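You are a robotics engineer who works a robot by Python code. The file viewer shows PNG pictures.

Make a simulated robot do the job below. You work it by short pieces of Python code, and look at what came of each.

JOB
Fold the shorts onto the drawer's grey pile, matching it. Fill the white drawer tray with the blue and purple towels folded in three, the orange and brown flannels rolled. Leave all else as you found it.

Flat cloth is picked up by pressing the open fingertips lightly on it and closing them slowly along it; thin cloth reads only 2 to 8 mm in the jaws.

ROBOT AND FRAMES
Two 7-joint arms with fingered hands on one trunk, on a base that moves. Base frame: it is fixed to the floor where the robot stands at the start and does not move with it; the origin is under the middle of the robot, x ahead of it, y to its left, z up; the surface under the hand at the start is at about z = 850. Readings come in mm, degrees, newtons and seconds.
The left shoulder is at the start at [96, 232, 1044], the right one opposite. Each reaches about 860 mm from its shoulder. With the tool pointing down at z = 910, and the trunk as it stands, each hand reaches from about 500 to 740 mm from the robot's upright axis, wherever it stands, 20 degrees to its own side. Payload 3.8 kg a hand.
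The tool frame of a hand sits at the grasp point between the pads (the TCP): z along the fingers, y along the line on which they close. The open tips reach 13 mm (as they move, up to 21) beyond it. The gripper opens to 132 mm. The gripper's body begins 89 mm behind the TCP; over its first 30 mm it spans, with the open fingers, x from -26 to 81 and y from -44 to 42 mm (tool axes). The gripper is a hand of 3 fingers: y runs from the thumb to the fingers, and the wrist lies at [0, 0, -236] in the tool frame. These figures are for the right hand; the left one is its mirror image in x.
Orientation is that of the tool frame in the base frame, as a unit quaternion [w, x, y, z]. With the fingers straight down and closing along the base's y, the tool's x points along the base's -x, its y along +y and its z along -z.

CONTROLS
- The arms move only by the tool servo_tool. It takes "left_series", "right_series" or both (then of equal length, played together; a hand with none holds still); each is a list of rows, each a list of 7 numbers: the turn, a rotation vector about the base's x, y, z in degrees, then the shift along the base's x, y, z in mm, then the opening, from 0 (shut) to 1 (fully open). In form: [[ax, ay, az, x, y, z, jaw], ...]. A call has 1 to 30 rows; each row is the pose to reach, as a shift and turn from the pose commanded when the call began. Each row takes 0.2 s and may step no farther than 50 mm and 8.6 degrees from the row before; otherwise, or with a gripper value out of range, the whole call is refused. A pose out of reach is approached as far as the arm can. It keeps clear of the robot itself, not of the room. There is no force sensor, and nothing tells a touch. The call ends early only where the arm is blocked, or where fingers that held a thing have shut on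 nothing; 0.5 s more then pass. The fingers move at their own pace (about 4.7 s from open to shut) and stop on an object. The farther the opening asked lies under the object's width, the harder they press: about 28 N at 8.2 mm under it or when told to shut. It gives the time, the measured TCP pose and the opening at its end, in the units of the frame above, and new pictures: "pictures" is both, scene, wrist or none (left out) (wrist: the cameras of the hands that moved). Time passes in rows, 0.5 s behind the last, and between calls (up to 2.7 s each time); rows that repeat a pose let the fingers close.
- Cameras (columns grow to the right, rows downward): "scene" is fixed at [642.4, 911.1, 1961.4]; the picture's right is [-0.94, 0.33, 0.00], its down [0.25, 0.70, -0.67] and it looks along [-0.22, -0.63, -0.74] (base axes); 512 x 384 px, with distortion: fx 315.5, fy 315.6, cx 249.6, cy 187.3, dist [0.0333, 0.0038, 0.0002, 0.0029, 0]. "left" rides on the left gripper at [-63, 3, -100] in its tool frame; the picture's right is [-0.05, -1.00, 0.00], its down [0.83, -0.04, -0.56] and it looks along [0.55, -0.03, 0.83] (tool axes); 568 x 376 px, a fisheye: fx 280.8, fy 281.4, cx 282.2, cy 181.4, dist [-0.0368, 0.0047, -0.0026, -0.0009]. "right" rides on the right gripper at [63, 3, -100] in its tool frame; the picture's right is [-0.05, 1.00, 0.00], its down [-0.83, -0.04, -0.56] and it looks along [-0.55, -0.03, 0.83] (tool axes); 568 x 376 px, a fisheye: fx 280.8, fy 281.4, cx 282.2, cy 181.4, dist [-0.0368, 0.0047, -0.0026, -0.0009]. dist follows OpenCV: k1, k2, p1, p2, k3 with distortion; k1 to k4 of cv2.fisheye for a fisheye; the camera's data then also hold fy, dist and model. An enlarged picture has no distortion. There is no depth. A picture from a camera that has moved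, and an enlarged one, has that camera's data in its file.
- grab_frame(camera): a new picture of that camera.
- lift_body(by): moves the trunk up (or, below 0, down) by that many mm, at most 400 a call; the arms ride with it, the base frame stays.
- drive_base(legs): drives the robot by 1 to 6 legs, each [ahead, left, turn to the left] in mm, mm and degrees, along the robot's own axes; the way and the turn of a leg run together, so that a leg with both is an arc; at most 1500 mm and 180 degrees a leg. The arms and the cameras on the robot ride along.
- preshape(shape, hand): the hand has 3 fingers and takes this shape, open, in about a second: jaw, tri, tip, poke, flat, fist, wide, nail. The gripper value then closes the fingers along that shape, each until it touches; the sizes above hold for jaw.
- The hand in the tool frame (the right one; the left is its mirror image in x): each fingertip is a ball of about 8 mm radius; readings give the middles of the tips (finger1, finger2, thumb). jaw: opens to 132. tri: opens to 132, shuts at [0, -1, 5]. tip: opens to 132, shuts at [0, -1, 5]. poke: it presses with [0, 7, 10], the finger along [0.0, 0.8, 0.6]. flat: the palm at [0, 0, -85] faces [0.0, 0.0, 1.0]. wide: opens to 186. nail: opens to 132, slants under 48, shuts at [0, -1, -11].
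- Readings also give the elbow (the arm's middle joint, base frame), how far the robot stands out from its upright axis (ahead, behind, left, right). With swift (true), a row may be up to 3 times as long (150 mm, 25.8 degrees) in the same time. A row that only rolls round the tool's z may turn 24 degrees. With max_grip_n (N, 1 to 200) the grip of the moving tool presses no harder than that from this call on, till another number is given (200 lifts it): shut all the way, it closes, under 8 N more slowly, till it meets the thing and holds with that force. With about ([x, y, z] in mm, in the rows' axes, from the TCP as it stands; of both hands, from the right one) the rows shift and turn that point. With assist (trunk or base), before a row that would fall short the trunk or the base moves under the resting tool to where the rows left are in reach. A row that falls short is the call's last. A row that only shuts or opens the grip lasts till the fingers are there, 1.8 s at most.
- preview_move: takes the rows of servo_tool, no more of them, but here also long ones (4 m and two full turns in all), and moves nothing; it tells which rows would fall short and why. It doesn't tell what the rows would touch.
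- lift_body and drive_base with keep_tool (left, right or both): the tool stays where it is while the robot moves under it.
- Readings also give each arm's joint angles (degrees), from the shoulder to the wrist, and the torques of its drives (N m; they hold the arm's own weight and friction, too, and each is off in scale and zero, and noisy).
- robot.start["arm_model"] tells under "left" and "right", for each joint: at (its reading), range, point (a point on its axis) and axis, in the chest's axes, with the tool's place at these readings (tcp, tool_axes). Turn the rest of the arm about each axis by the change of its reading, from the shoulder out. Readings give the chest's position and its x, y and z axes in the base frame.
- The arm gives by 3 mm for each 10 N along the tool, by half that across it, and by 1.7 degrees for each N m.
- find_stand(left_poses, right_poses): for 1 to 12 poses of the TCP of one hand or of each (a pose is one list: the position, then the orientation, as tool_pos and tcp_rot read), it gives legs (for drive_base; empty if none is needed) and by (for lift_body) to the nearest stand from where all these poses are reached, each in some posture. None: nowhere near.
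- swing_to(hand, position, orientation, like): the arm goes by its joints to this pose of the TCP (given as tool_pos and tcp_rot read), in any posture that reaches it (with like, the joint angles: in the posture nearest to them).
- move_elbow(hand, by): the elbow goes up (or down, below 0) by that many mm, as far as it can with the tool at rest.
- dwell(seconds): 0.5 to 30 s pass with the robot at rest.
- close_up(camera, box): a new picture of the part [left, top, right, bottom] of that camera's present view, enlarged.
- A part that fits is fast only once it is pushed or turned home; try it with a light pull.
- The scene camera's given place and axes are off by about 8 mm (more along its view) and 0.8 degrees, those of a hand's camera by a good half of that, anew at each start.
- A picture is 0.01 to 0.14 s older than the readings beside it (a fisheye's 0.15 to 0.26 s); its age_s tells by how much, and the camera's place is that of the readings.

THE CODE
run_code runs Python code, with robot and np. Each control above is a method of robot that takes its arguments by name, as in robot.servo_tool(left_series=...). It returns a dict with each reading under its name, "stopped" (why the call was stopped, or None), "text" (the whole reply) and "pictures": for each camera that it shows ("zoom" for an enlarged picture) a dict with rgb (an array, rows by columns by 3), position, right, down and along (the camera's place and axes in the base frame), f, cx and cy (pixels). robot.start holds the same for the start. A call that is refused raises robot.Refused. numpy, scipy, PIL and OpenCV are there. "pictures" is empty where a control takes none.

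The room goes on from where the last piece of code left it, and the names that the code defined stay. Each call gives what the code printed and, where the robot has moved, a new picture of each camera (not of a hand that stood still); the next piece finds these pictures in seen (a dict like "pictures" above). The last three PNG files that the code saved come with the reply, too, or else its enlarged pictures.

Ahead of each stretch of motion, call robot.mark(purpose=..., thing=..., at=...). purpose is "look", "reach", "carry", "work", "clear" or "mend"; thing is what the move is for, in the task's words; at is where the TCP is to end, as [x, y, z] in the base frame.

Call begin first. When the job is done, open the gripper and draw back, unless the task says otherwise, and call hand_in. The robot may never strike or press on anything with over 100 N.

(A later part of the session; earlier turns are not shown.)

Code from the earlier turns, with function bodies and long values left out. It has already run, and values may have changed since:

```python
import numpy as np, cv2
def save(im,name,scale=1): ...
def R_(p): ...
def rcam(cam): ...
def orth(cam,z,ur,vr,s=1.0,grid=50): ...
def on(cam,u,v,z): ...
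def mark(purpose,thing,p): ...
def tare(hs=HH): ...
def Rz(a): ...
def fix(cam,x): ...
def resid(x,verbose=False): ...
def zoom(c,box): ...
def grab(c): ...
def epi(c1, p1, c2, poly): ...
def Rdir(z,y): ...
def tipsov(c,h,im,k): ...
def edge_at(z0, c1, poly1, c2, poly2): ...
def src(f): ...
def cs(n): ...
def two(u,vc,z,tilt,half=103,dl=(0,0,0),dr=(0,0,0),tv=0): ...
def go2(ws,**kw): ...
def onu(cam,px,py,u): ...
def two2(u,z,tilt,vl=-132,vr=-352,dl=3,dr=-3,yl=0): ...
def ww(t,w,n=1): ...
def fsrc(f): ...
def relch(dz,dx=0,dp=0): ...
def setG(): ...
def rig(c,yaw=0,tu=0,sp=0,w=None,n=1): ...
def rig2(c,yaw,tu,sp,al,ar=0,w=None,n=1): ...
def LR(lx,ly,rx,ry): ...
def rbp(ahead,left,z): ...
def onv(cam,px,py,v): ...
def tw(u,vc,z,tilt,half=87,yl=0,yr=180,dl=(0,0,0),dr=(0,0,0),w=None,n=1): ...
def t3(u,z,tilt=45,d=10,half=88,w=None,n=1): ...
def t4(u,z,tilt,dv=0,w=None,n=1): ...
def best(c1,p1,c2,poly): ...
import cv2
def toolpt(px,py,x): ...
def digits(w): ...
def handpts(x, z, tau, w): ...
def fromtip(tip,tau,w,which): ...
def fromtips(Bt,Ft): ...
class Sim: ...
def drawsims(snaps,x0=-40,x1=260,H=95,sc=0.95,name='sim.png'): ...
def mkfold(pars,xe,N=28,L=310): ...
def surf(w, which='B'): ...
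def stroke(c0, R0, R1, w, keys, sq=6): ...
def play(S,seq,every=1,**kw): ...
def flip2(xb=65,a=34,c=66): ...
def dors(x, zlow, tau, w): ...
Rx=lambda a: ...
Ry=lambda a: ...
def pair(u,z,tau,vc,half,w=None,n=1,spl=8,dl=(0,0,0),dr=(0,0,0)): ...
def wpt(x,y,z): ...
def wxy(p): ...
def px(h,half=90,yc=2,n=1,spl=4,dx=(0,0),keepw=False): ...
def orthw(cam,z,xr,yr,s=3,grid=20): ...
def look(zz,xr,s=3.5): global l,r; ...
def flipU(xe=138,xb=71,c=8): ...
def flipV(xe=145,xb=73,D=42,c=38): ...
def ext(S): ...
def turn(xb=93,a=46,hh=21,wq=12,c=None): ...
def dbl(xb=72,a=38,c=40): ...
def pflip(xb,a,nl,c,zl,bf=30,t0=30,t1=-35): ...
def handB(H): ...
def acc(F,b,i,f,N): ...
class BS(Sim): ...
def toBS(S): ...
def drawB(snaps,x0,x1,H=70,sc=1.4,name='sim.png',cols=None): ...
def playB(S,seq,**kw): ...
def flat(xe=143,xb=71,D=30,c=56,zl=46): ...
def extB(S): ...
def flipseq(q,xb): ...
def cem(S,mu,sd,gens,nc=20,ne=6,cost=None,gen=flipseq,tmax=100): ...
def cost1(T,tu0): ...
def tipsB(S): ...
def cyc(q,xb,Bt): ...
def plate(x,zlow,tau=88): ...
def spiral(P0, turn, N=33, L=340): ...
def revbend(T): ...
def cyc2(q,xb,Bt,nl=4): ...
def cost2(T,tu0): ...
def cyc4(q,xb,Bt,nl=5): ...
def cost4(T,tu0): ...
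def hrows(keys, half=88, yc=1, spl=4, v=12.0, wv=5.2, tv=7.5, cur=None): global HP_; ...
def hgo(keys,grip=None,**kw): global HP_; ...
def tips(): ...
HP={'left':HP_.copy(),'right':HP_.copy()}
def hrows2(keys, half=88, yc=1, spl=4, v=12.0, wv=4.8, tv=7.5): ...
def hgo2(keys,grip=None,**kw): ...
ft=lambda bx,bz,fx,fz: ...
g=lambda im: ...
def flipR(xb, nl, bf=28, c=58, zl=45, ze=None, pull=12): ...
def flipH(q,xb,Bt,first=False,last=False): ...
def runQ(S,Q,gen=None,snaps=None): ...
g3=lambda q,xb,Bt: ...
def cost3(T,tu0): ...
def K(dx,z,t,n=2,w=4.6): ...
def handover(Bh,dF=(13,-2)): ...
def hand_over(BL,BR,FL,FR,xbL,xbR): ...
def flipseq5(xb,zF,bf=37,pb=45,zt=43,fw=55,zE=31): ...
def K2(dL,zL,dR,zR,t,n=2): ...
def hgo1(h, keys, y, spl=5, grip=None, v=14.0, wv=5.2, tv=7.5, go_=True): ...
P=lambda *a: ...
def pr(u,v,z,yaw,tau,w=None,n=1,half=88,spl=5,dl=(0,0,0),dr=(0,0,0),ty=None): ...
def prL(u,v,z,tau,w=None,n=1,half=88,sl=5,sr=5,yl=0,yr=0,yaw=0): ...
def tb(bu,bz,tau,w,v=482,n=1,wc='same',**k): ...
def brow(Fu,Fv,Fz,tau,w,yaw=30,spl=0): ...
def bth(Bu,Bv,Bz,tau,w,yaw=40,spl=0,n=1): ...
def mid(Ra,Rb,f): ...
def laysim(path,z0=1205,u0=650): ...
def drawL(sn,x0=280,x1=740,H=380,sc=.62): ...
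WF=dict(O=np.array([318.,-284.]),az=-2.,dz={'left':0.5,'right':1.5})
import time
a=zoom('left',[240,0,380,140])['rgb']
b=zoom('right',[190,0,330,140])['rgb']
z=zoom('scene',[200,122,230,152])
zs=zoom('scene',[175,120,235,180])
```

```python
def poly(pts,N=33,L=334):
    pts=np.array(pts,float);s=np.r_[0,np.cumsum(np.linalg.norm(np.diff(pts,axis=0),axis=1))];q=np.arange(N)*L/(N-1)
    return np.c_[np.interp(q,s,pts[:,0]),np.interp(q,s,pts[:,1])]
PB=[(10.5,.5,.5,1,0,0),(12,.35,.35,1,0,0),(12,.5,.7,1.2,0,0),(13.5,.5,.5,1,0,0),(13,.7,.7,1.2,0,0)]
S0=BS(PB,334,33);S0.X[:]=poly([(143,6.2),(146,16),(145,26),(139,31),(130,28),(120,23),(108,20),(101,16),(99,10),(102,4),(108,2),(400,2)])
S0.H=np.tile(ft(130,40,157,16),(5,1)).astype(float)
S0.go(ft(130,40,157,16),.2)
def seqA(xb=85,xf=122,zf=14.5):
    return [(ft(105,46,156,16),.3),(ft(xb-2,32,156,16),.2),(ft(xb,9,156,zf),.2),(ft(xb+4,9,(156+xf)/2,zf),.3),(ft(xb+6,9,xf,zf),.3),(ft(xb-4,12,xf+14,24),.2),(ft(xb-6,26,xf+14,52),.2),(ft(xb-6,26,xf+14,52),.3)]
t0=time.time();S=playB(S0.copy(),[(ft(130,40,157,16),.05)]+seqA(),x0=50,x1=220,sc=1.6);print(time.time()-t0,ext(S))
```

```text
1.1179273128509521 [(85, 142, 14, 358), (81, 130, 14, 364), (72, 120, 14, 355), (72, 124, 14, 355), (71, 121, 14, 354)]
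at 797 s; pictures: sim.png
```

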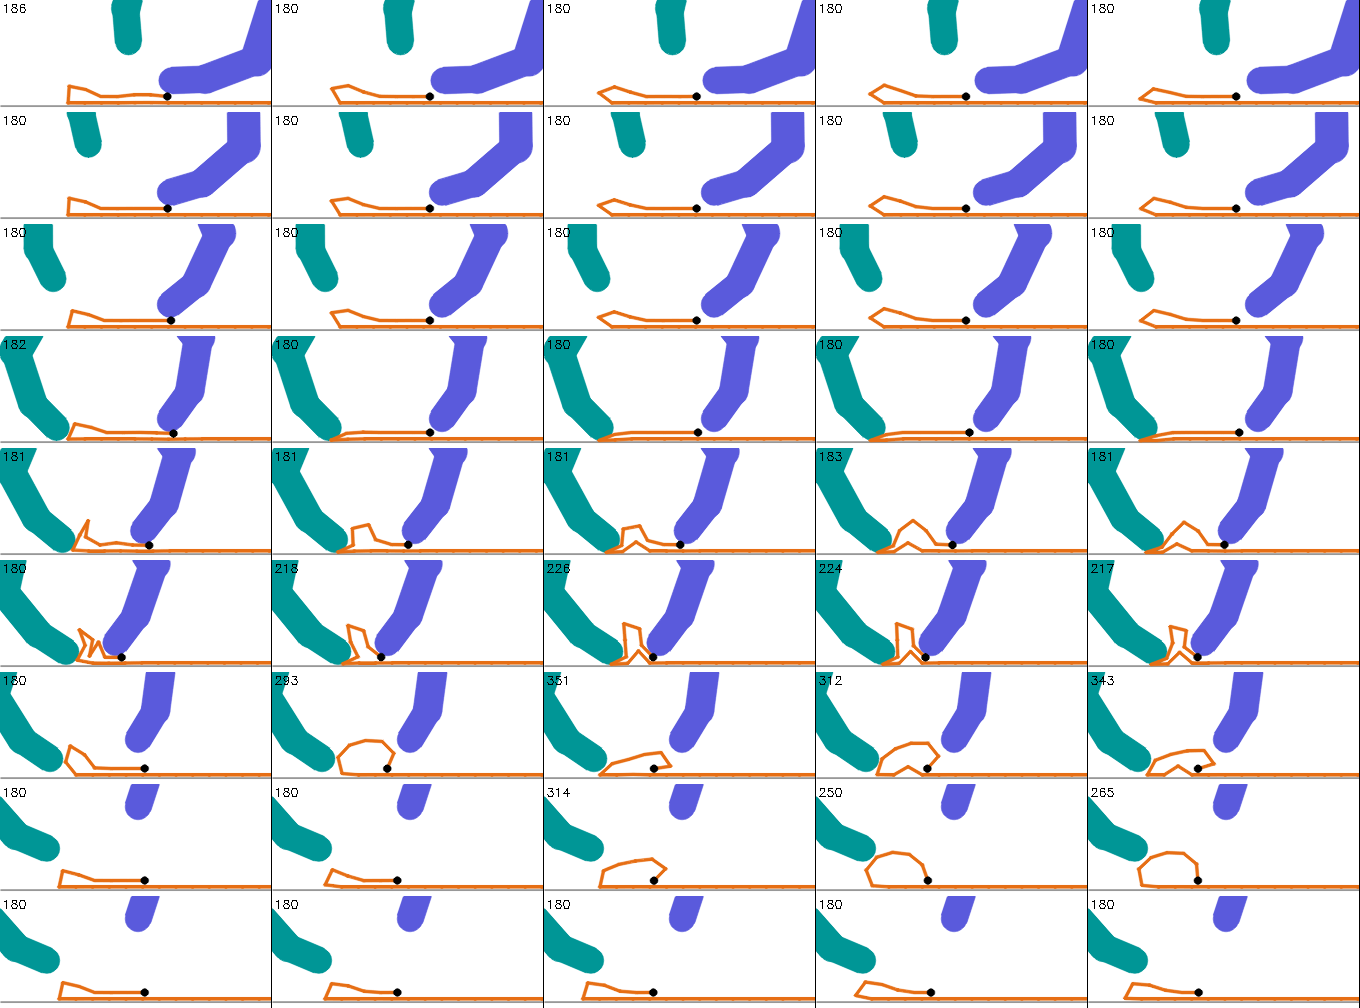

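```python
def side(cam,y,xr=(80,200),zr=(-5,60),s=6):
    c=rcam(cam);xs=np.arange(xr[0],xr[1],1/s);zz=np.arange(zr[1],zr[0],-1/s);X,Z=np.meshgrid(xs,zz)
    P=np.r_[WF['O'],850]+np.stack([X,np.full_like(X,y),Z],-1)@Rz(WF['az']).T
    d=P-np.array(c['position']);a=d@np.array(c['right']);b=d@np.array(c['down']);e=d@np.array(c['along'])
    im=cv2.remap(np.array(cam['rgb']),(c['f']*a/e+c['cx']).astype('f4'),(c['f']*b/e+c['cy']).astype('f4'),cv2.INTER_LINEAR)
    im=np.clip((im/255.)**0.6*255,0,255).astype(np.uint8)
    for x in range(int(np.ceil(xr[0]/10))*10,xr[1],10):
        xx=int((x-xr[0])*s);cv2.line(im,(xx,0),(xx,im.shape[0]),(255,255,0),1) if x%20==0 else None;cv2.putText(im,str(x),(xx+2,10),0,0.35,(255,255,255))
    for z in range(0,zr[1],10):
        yy=int((zr[1]-z)*s);cv2.line(im,(0,yy),(im.shape[1],yy),(255,255,0),1);cv2.putText(im,str(z),(2,yy-2),0,0.35,(255,255,255))
    return im
zl=zoom('left',[200,130,380,290]);zr=zoom('right',[200,130,380,290]);zs=zoom('scene',[195,118,231,148])
print(wxy(rcam(zl)['position']),wxy(rcam(zr)['position']))
save(np.vstack([np.hstack([side(zl,116),side(zr,-124)]),np.hstack([side(zs,-124),side(zr,-120)])]),'a.png',1)
g=lambda im:np.clip((im/255.)**0.5*255,0,255).astype(np.uint8)
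save(np.hstack([g(zl['rgb']),g(zr['rgb'])]),'b.png',1.4)
```

```text
[208.9133018   28.61118742 101.56957622] [222.4142639  -38.07374955 109.37571944]
at 797 s; pictures: a.png, b.png
```

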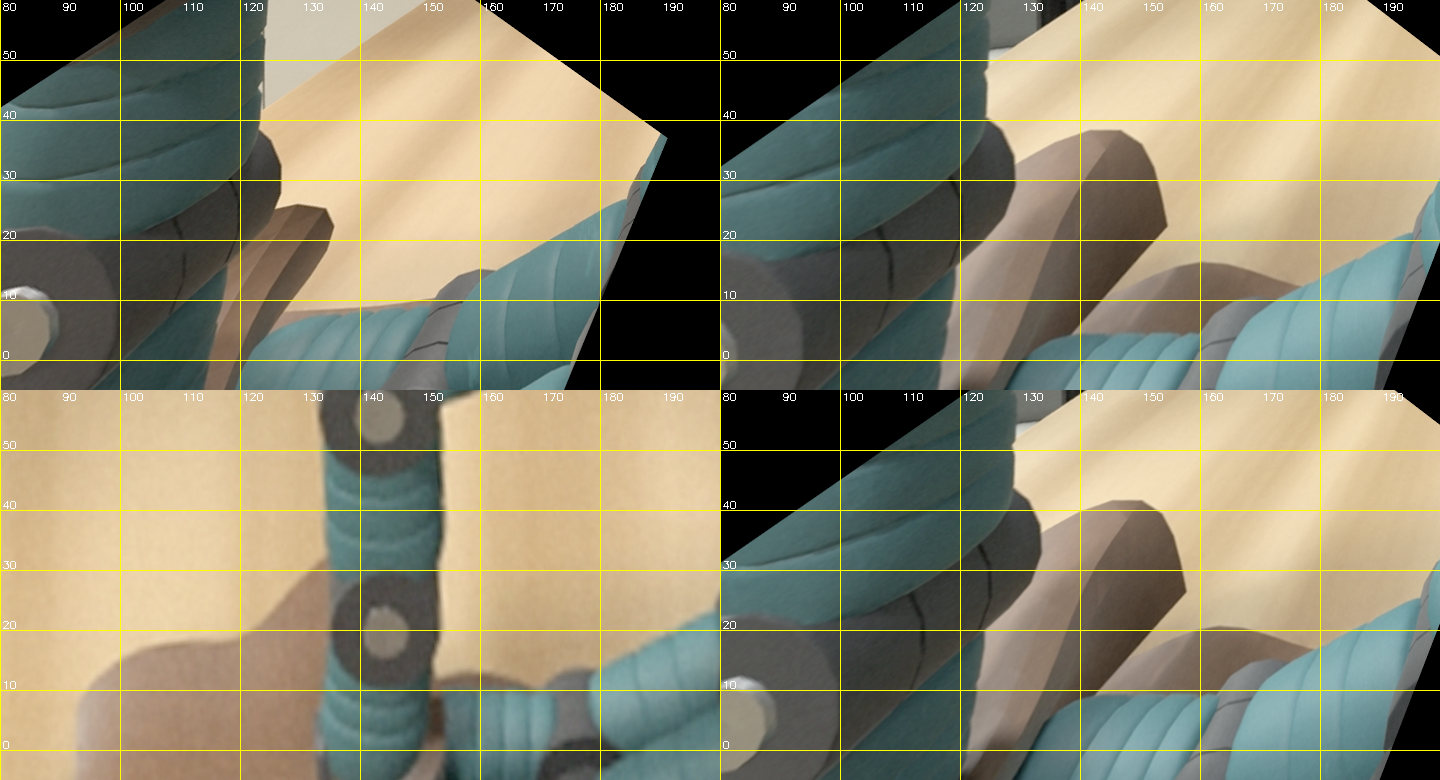

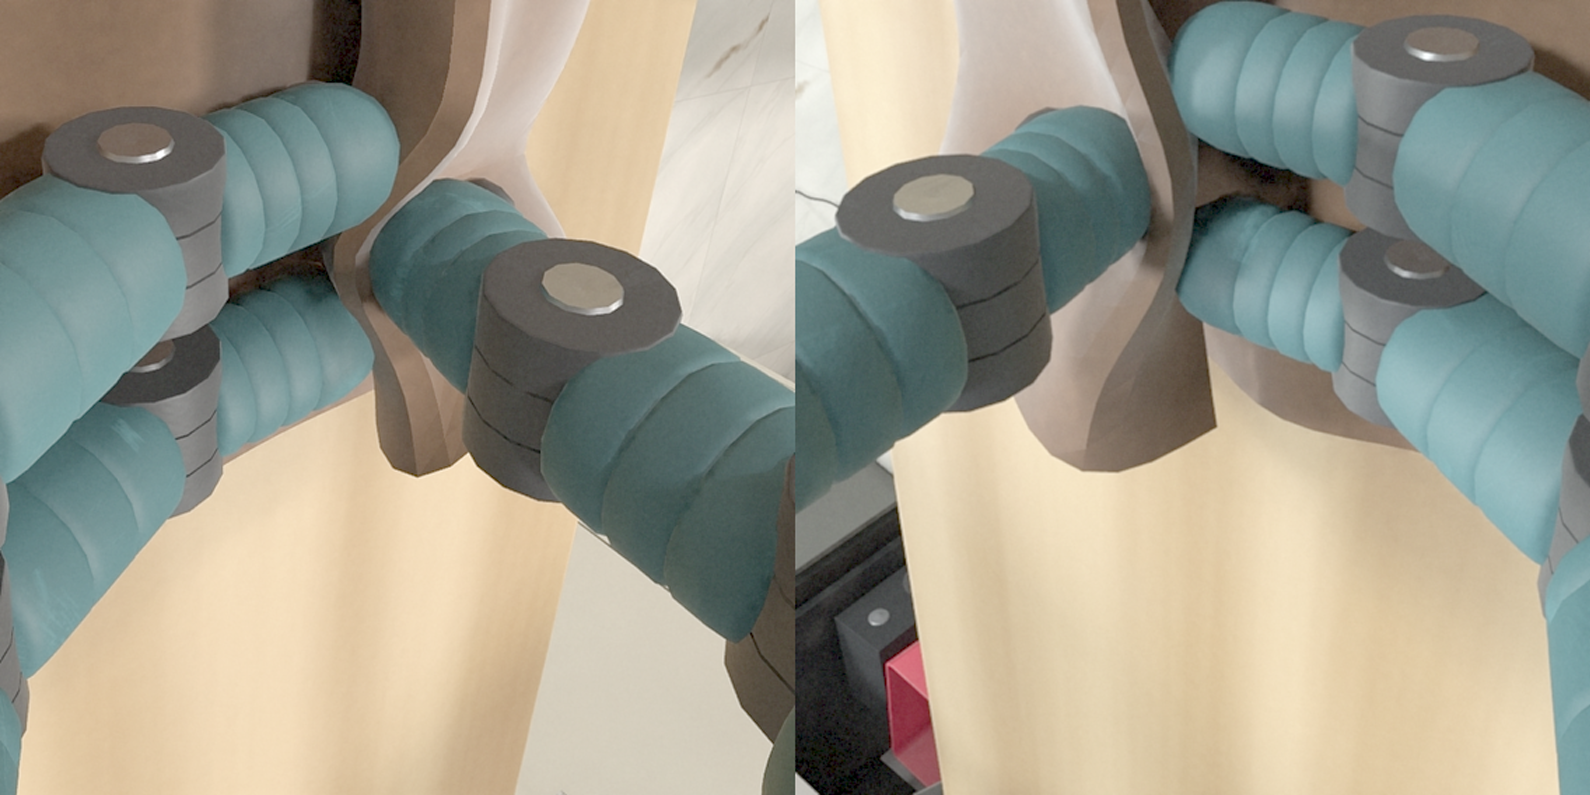

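```python
print(fsrc(cem));print(fsrc(extB))
def mkp(fl,P,ds=10.4):
    ez=np.array([-.616,-.788]);ey=np.array([.788,-.616]);c=np.array([147.2,20.4])
    pts=[c+2*ey+fl*ez,c+2.2*ey,c+3.5*ey-8*ez,c-13*ez,c-3.5*ey-8*ez,c-2.2*ey,(139,15.5),(125,14),(108,17),(99,16),(95,10),(98,4),(105,2),(450,2)]
    return poly(pts,33,334)
PB=[(12,.4,.6,1,0,0),(13.5,.35,.35,1,0,0),(13.5,.45,.7,1.2,0,0),(15.5,.5,.5,1,0,0),(15,.4,.7,1.2,0,0)]
FLs=[8,14,22]
S0=BS(PB*3,334,33)
for i in range(15): S0.X[i]=mkp(FLs[i//5],None)
S0.H=np.tile([150,24,-38,8.5],(15,1)).astype(float);S0.go([150,24,-38,0],.4)
print(S0.H[:,3].round(1),ext(S0))
sq=[([150,24,-38,0],.02),(ft(142,24,168,14),.3),(ft(142,21,180,15),.3),(ft(142,20,184,28),.3),(ft(142,20,184,28),.3)]
S=playB(S0.copy(),sq,x0=100,x1=190,H=55,sc=1.15)
```

```text
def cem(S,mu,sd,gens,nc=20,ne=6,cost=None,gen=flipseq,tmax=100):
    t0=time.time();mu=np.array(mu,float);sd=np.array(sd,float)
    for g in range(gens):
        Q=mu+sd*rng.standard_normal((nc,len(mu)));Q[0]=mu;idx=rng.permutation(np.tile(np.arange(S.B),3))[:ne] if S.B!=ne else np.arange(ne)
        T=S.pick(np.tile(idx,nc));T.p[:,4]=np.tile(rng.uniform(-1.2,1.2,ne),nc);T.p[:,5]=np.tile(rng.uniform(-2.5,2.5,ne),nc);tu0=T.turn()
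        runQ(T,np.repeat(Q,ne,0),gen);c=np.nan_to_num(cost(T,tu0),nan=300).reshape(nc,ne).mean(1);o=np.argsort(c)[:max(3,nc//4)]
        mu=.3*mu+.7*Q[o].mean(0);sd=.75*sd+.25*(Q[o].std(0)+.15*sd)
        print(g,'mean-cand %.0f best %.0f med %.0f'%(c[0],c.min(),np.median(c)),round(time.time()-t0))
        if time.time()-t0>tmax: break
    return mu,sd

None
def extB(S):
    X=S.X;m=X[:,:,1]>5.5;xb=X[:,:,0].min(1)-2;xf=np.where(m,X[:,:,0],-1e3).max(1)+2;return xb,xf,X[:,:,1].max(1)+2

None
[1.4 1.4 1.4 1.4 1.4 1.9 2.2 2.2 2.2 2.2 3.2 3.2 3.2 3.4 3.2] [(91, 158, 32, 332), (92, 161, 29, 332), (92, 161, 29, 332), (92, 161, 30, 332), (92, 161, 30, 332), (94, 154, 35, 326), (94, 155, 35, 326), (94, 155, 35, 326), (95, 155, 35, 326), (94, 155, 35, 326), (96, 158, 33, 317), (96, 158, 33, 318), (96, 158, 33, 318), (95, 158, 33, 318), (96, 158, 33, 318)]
at 797 s; pictures: sim.png
```

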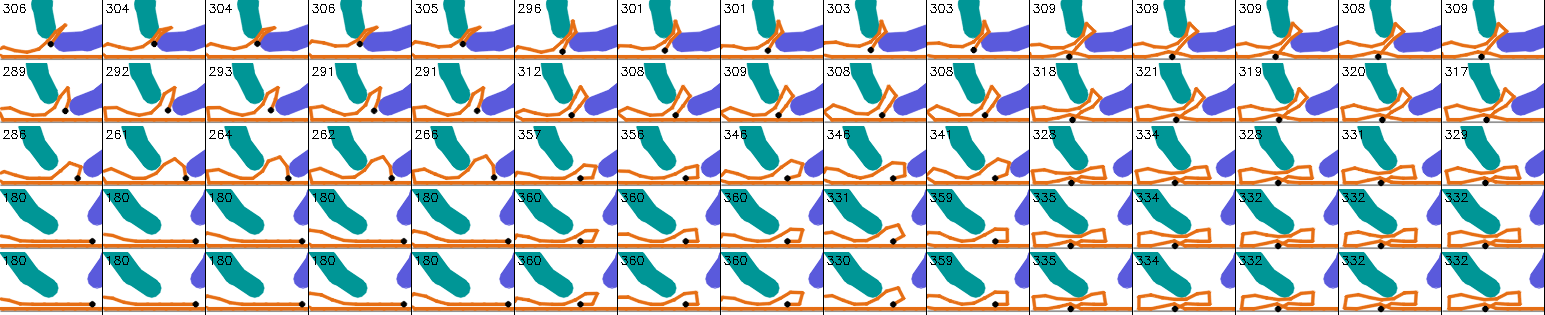

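```python
print(fsrc(runQ))
FLs=[7,10,15]
S0=BS(PB*3,334,33)
for i in range(15): S0.X[i]=mkp(FLs[i//5],None)
S0.H=np.tile([150,24,-38,8.5],(15,1)).astype(float);S0.go([150,24,-38,0],.4)
def clampH(B,F,zb=17.5,zf=13.):
    B=np.array([B[0],max(B[1],zb)]);F=np.array([F[0],max(F[1],zf)]);d=F-B;t=np.degrees(np.arctan2(d[1],d[0]));L=max(np.linalg.norm(d),20)
    t=np.clip(t,-38,31);F=B+L*np.array([np.cos(np.radians(t)),np.sin(np.radians(t))])
    if F[1]<zf: B=B+[0,zf-F[1]];F=F+[0,zf-F[1]]
    return fromtips(B,F)
def genR(q,xb,Bt):
    x0,z0=q[0],max(q[1],22.3);out=[([x0,z0,-38,0],.25)]
    for k in range(4):
        b=q[2+4*k:6+4*k];out.append((clampH((x0+b[0],b[1]),(x0+b[2],b[3])),.25))
    B=(x0+b[0],min(max(b[1],19.5),22))
    out+=[(fromtips(B,(B[0]+40,B[1]+14)),.3),(fromtips(B,(B[0]+40,B[1]+14)),.15)]
    return out
def costR(T,tu0):
    tu=T.turn();loop=334-(T.X[:,-1,0]-T.X[:,0,0]);return np.maximum(0,335-tu)*.5+.15*np.maximum(0,loop-110)+.1*revbend(T)
muR=[148,23, -6,24,14,14, -2,22,24,14, 2,21,34,15, 4,20,42,20]
sdR=[8,1.5, 4,3,4,1.5, 6,3,6,2, 7,3,7,3, 7,2,7,4]
muR,sdR=cem(S0,muR,sdR,16,nc=24,ne=15,cost=costR,gen=genR,tmax=95)
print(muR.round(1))
sn=[];S=runQ(S0.copy(),[muR]*15,gen=genR,snaps=sn);drawB(sn,100,200,H=55,sc=1.05);print(S.turn().round())
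```

```text
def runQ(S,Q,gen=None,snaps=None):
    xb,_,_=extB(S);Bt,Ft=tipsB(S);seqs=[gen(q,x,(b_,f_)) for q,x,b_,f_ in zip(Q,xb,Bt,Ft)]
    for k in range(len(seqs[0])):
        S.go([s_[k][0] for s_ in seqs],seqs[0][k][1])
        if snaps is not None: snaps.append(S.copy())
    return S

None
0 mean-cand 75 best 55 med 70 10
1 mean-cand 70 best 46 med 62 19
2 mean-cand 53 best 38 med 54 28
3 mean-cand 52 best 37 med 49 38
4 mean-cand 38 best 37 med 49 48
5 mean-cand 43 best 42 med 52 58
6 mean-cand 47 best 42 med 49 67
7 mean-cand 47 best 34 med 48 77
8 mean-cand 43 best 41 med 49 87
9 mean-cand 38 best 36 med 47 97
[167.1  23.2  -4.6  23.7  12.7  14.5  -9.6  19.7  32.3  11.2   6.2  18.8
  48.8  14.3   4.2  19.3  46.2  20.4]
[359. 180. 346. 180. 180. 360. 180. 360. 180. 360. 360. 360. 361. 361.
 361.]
at 797 s; pictures: sim.png
```

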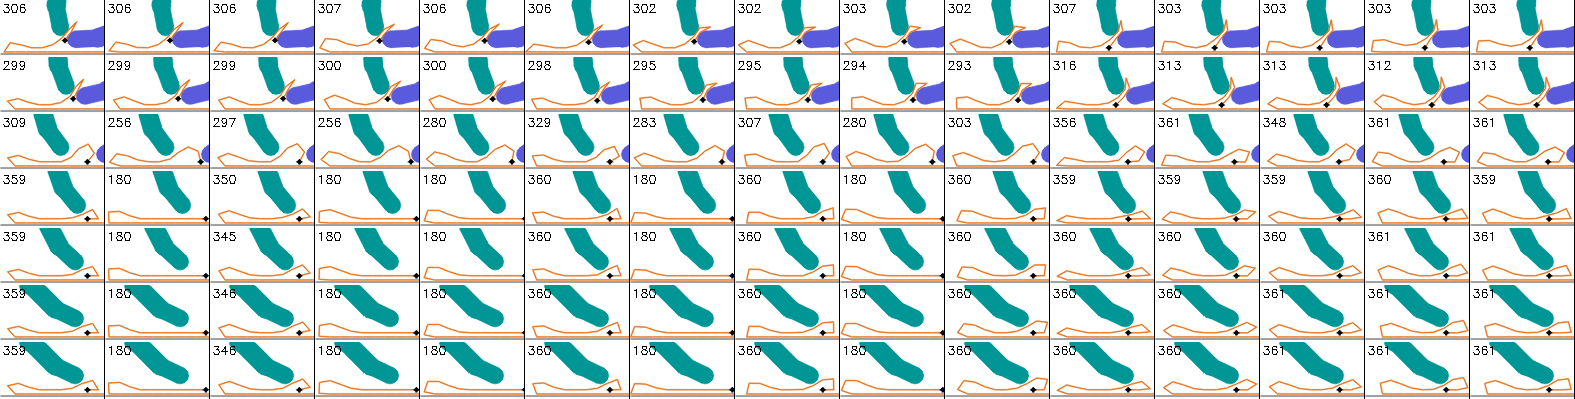

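```python
def mkflat(Lf,P,xe=122):
    xb=xe-Lf;return poly([(xe,6.1),(xb+24,6.3),(xb+12,13),(xb+5,13),(xb+2,8),(xb+5,2.5),(xb+10,2),(500,2)],33,334)
Sf=BS(PB*2,334,33)
for i in range(10): Sf.X[i]=mkflat([52,60][i//5],None)
Sf.H=np.tile(ft(45,30,100,38),(10,1)).astype(float);Sf.go(ft(45,30,100,38),.5);print(ext(Sf),Sf.X[:,0,0].round())
def genF(q,xb,Bt):
    a,xm,d1,z1,t1,d2,z2,t2,d3,z3,d4,z4,dB,zB=q;xe=122;xf=xe-a;xm=min(xm+xe,xf-11)
    cl=lambda t:float(np.clip(t,-38,20))
    B=(xm+d4+dB,max(zB,19.5))
    return [(ft(xb-16,9,xf,15.2),.2),(ft(xm-10,11.5,xm+10,15.2)[:3]+[0],.5),
      ((xm+d1,max(z1,20),cl(t1),0),.25),((xm+d2,max(z2,24),cl(t2),0),.25),((xm+d3,max(z3,24),-38,0),.2),((xm+d4,max(z4,23.5),-38,0),.2),
      (fromtips(B,(B[0]+36,14)),.3),(fromtips(B,(B[0]+40,B[1]+14)),.25)]
def costF(T,tu0):
    tu=T.turn();loop=334-(T.X[:,-1,0]-T.X[:,0,0]);Bt,_=tipsB(T);xb,xf,H=extB(T)
    return np.maximum(0,340-tu)*.5+.4*np.maximum(0,loop-85)+.05*revbend(T)+.4*np.maximum(0,T.X[:,0,0]+4-Bt[:,0])
muF=[20,-44, 8,42,-5, 28,48,-22, 44,38, 50,24, -10,21]
sdF=[3,4, 5,5,6, 6,4,6, 6,4, 6,1.5, 3,1]
muF,sdF=cem(Sf,muF,sdF,16,nc=22,ne=10,cost=costF,gen=genF,tmax=90)
print(muF.round(1))
sn=[];S=runQ(Sf.copy(),[muF]*10,gen=genF,snaps=sn);drawB(sn,40,165,H=75,sc=1.25);print(S.turn().round(),(334-(S.X[:,-1,0]-S.X[:,0,0])).round(),ext(S))
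```

```text
[(70, 125, 14, 348), (70, 125, 16, 348), (70, 124, 16, 348), (70, 124, 18, 348), (70, 124, 17, 348), (60, 125, 13, 332), (61, 125, 15, 332), (61, 125, 15, 332), (62, 124, 18, 332), (61, 124, 17, 332)] [123. 123. 122. 122. 122. 123. 123. 123. 122. 122.]
0 mean-cand 69 best 27 med 77 7
1 mean-cand 38 best 11 med 40 14
2 mean-cand 20 best 17 med 28 21
3 mean-cand 32 best 10 med 24 28
4 mean-cand 22 best 13 med 23 36
5 mean-cand 9 best 9 med 20 43
6 mean-cand 18 best 14 med 31 50
7 mean-cand 21 best 10 med 23 58
8 mean-cand 22 best 15 med 21 65
9 mean-cand 15 best 12 med 17 73
10 mean-cand 20 best 12 med 23 80
11 mean-cand 15 best 12 med 16 87
12 mean-cand 13 best 11 med 21 94
[ 21.4 -35.1   1.7  49.5  -7.4  22.7  48.6 -29.8  50.3  39.1  58.8  24.8
  -8.6  20.6]
[360. 360. 365. 360. 367. 360. 360. 360. 360. 360.] [ 99. 101. 102. 105. 102. 119. 131. 127. 134. 129.] [(111, 160, 16, 354), (110, 161, 17, 353), (107, 159, 15, 348), (108, 161, 17, 349), (108, 159, 16, 349), (103, 163, 16, 335), (109, 172, 18, 333), (110, 170, 18, 333), (110, 173, 20, 336), (112, 172, 19, 334)]
at 797 s; pictures: sim.png
```

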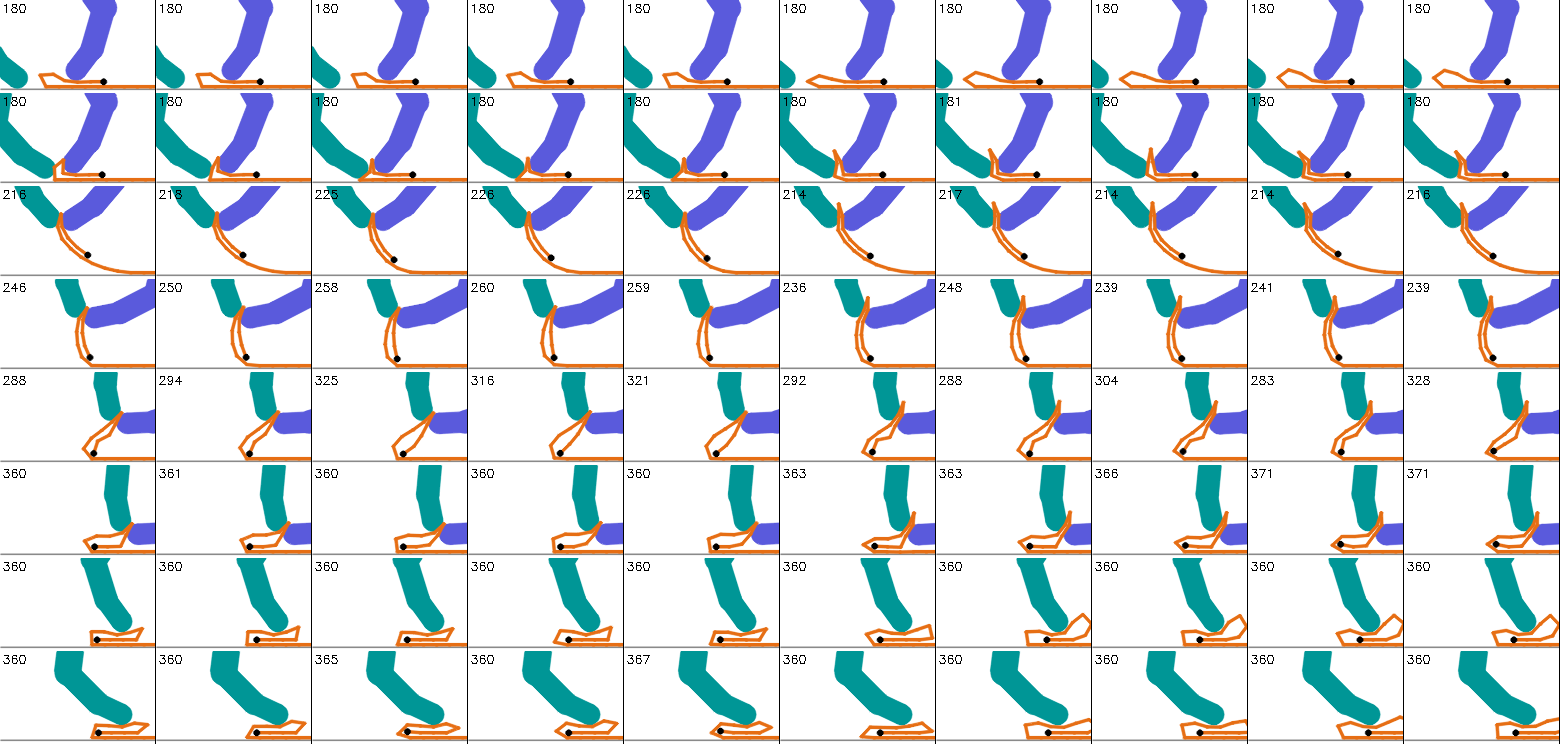

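```python
mark('mend','brown flannel',tuple(wpt(80,-92,34)))
W=4.6
keys=[([128,28,-37,W],[134,28,-37,W],2,0),([114,42,-30,W],[121,40,-30,W],2,0),([96,46,-16,W],[105,42,-14,W],3,0),([78,40,0,W],[90,36,6,W],3,0),([68,22,8,W],[80,26,22,W],3,0)]
hgo2(keys,half=90,yc=-2,spl=5)
tips();look(12,(20,200))
zs=zoom('scene',[190,125,236,170]);save(zs['rgb'],'z.png',1.6)
```

```text
13 rows: every row is in reach
left w 0.0 tcp [69.  87.2 23.7] [[76.5, 74.4, 20.5], [76.9, 98.1, 18.2], [63.0, 87.2, 19.6]] F [2.6 0.2 4.8]
right w 8.2 tcp [ 81.9 -91.4  28.4] [[92.9, -78.6, 28.7], [92.2, -103.1, 26.9], [75.2, -90.8, 24.4]] F [ 0.8  0.9 -0.3]
at 801 s; pictures: scene, right, left, o.png, z.png
```

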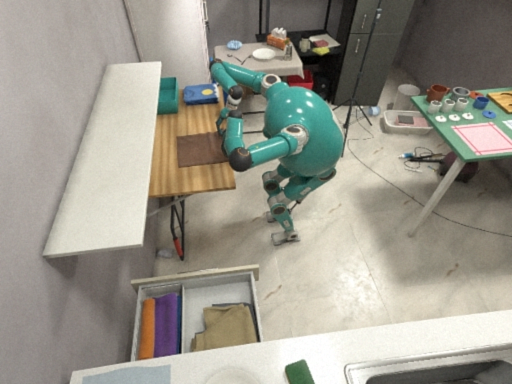

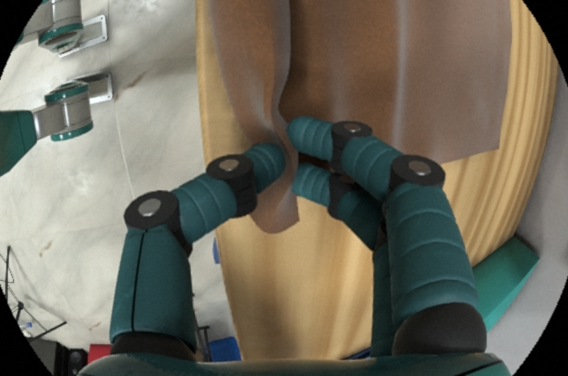

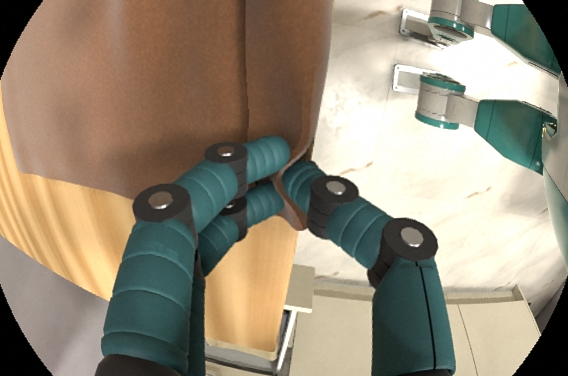

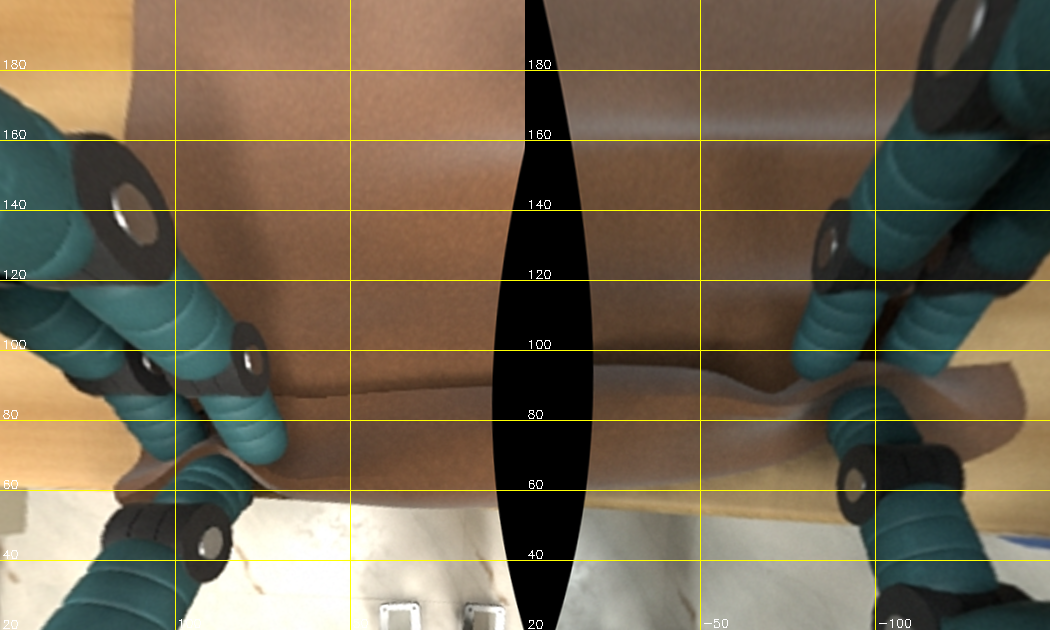

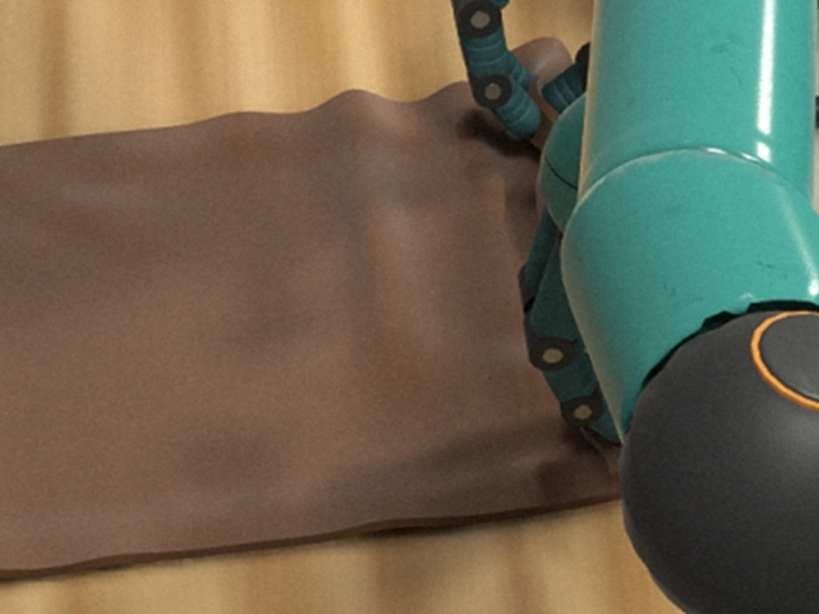

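```python
hL=list(HP['left'])
rows,h=hrows2([(hL,ft(70,19,102,33),3,0)],half=90,yc=-2,spl=5)
hgo1('right',[(ft(70,19,102,33),3,19),(ft(66,26,112,40),3)],-92,grip=16)
tips();look(10,(20,200))
zs=zoom('scene',[195,125,231,155]);save(zs['rgb'],'z.png',1.6)
```

```text
6 rows: every row is in reach
left w 0.0 tcp [69.  87.3 23.6] [[76.6, 74.5, 20.5], [76.9, 98.2, 18.1], [63.0, 87.3, 19.5]] F [ 1.5 -0.1  3.5]
right w 30.5 tcp [ 89.8 -91.1  40.4] [[114.5, -78.8, 42.8], [113.3, -103.3, 41.0], [67.7, -90.9, 30.6]] F [ 2.9  1.7 -2.9]
at 802 s; pictures: scene, right, o.png, z.png
```

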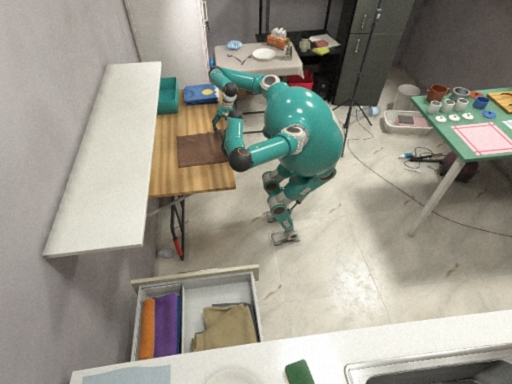

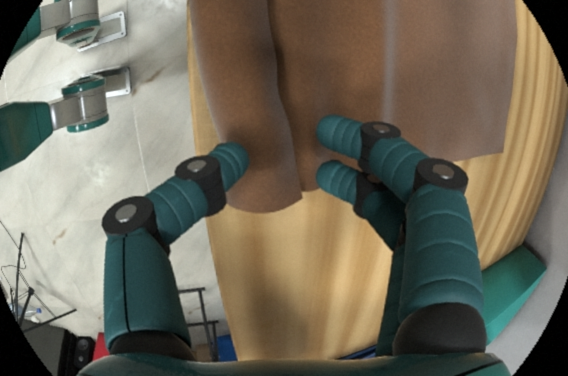

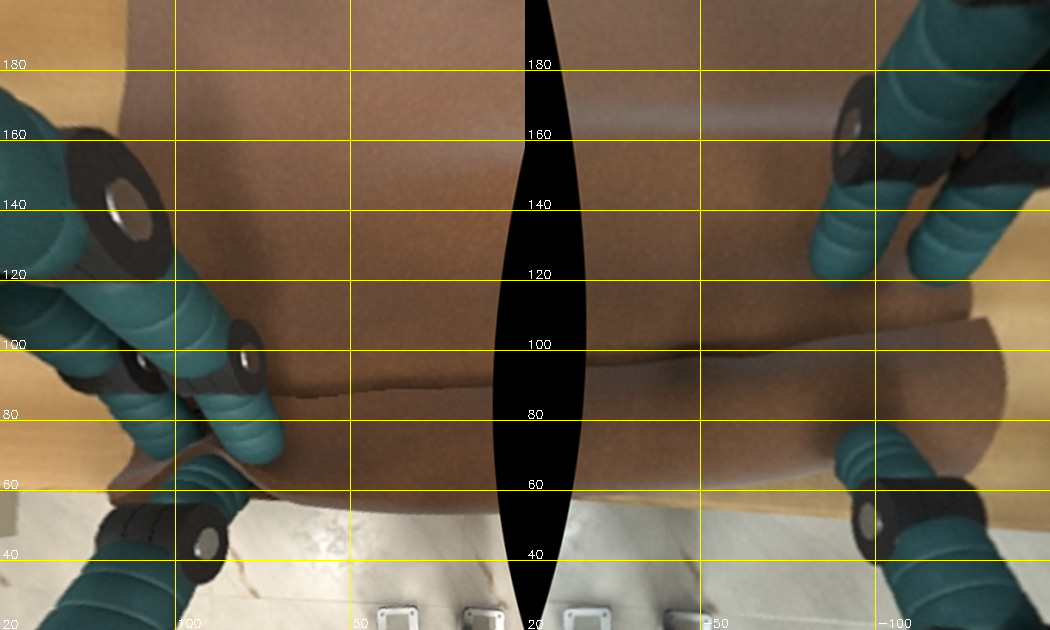

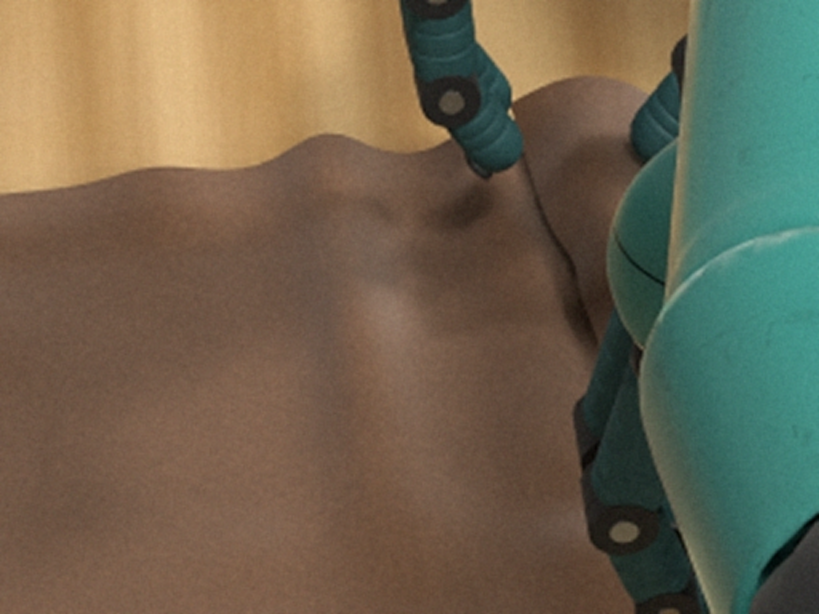

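```python
tare(['right'])
hgo1('right',[(ft(48,26,92,38),2),(ft(47,9.5,85,15),3)],-91,spl=4)
tips();look(10,(20,200))
save(g(zoom('right',[200,90,380,250])['rgb']),'z.png',1.5)
```

```text
5 rows: every row is in reach
left w 0.0 tcp [69.  87.4 23.6] [[76.6, 74.6, 20.5], [76.9, 98.3, 18.1], [63.0, 87.4, 19.5]] F [1.9 1.2 2.7]
right w 21.8 tcp [ 67.8 -90.6  19.8] [[85.5, -78.1, 17.8], [85.9, -102.5, 16.5], [49.4, -90.0, 13.0]] F [0.3 1.6 0.1]
at 804 s; pictures: scene, right, o.png, z.png
```

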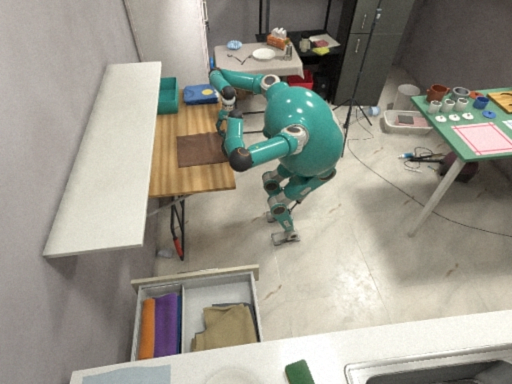

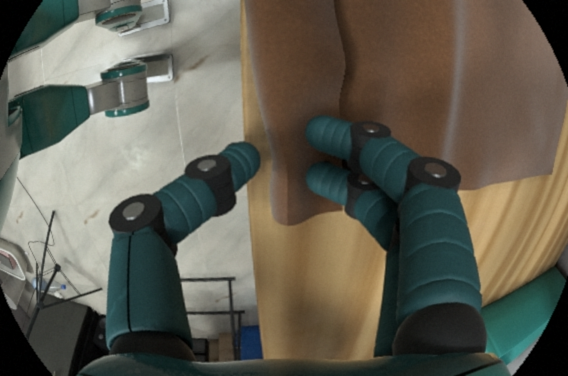

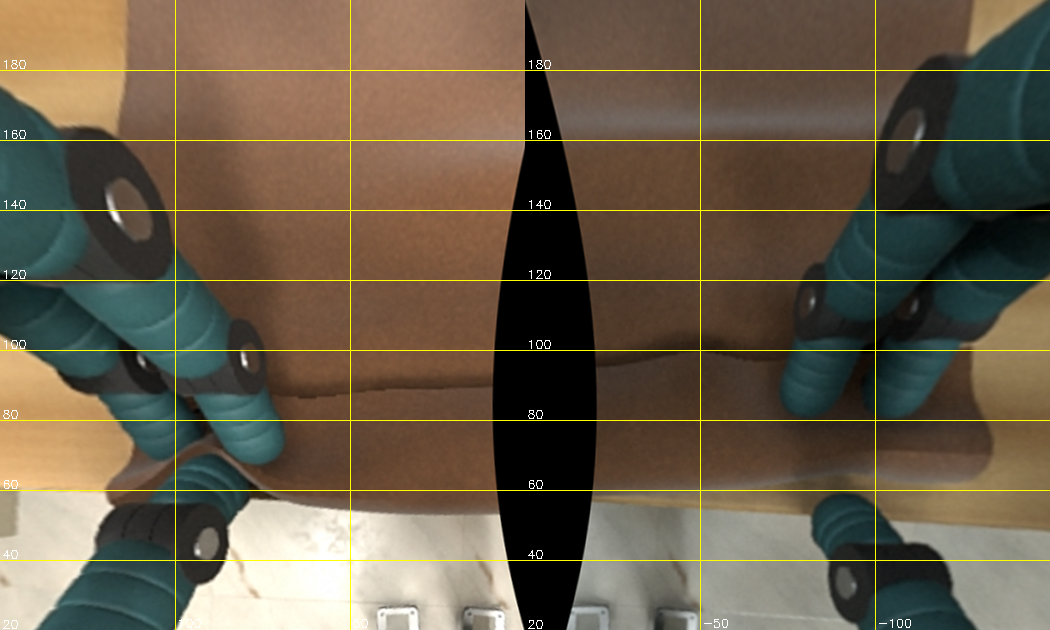

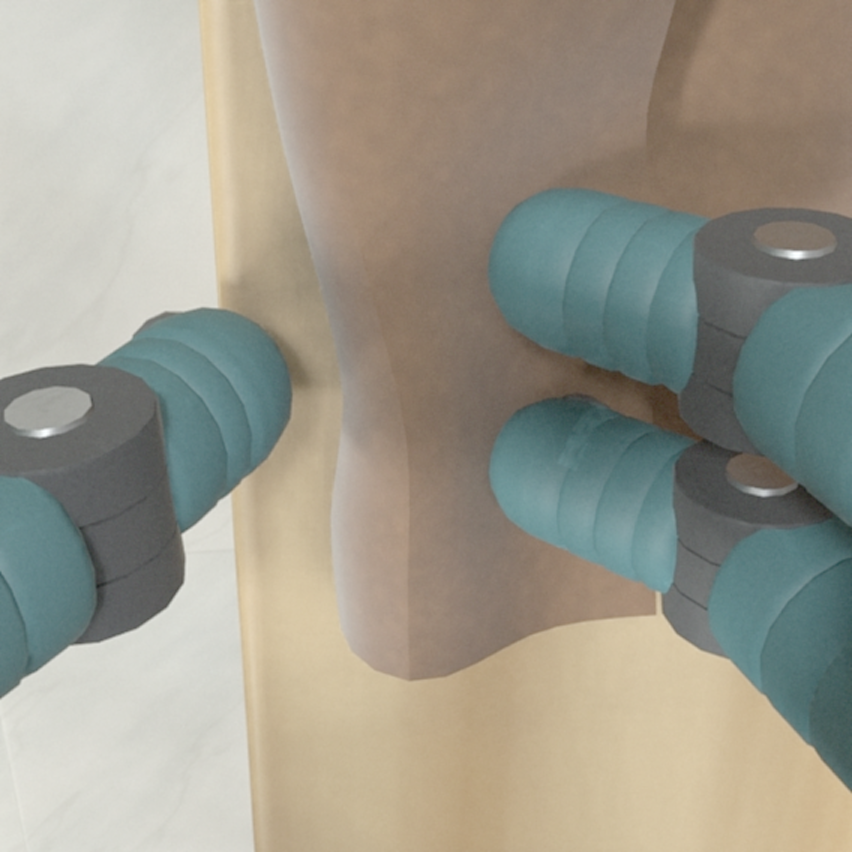

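```python
hR=ft(63,11.5,84,15)
hgo1('right',[(ft(56,10,84.5,15),2,11.6),(hR,2,0),(hR,3,0)],-91,spl=4,grip=16)
print(HP);tips();look(10,(20,200))
save(g(zoom('right',[200,90,380,250])['rgb']),'z.png',1.5)
```

```text
7 rows: every row is in reach
{'left': array([68. , 22. ,  8. ,  4.6]), 'right': array([72.76020456, 17.68877266,  9.46232221,  4.28966886])}
left w 0.0 tcp [68.9 87.3 23.6] [[76.5, 74.6, 20.5], [76.8, 98.3, 18.1], [62.9, 87.4, 19.5]] F [2.  0.2 3.3]
right w 0.0 tcp [ 75.4 -90.2  22. ] [[83.0, -77.7, 16.7], [83.0, -101.9, 16.8], [63.3, -89.5, 14.9]] F [-0.5  0.7  5.3]
at 806 s; pictures: scene, right, o.png, z.png
```

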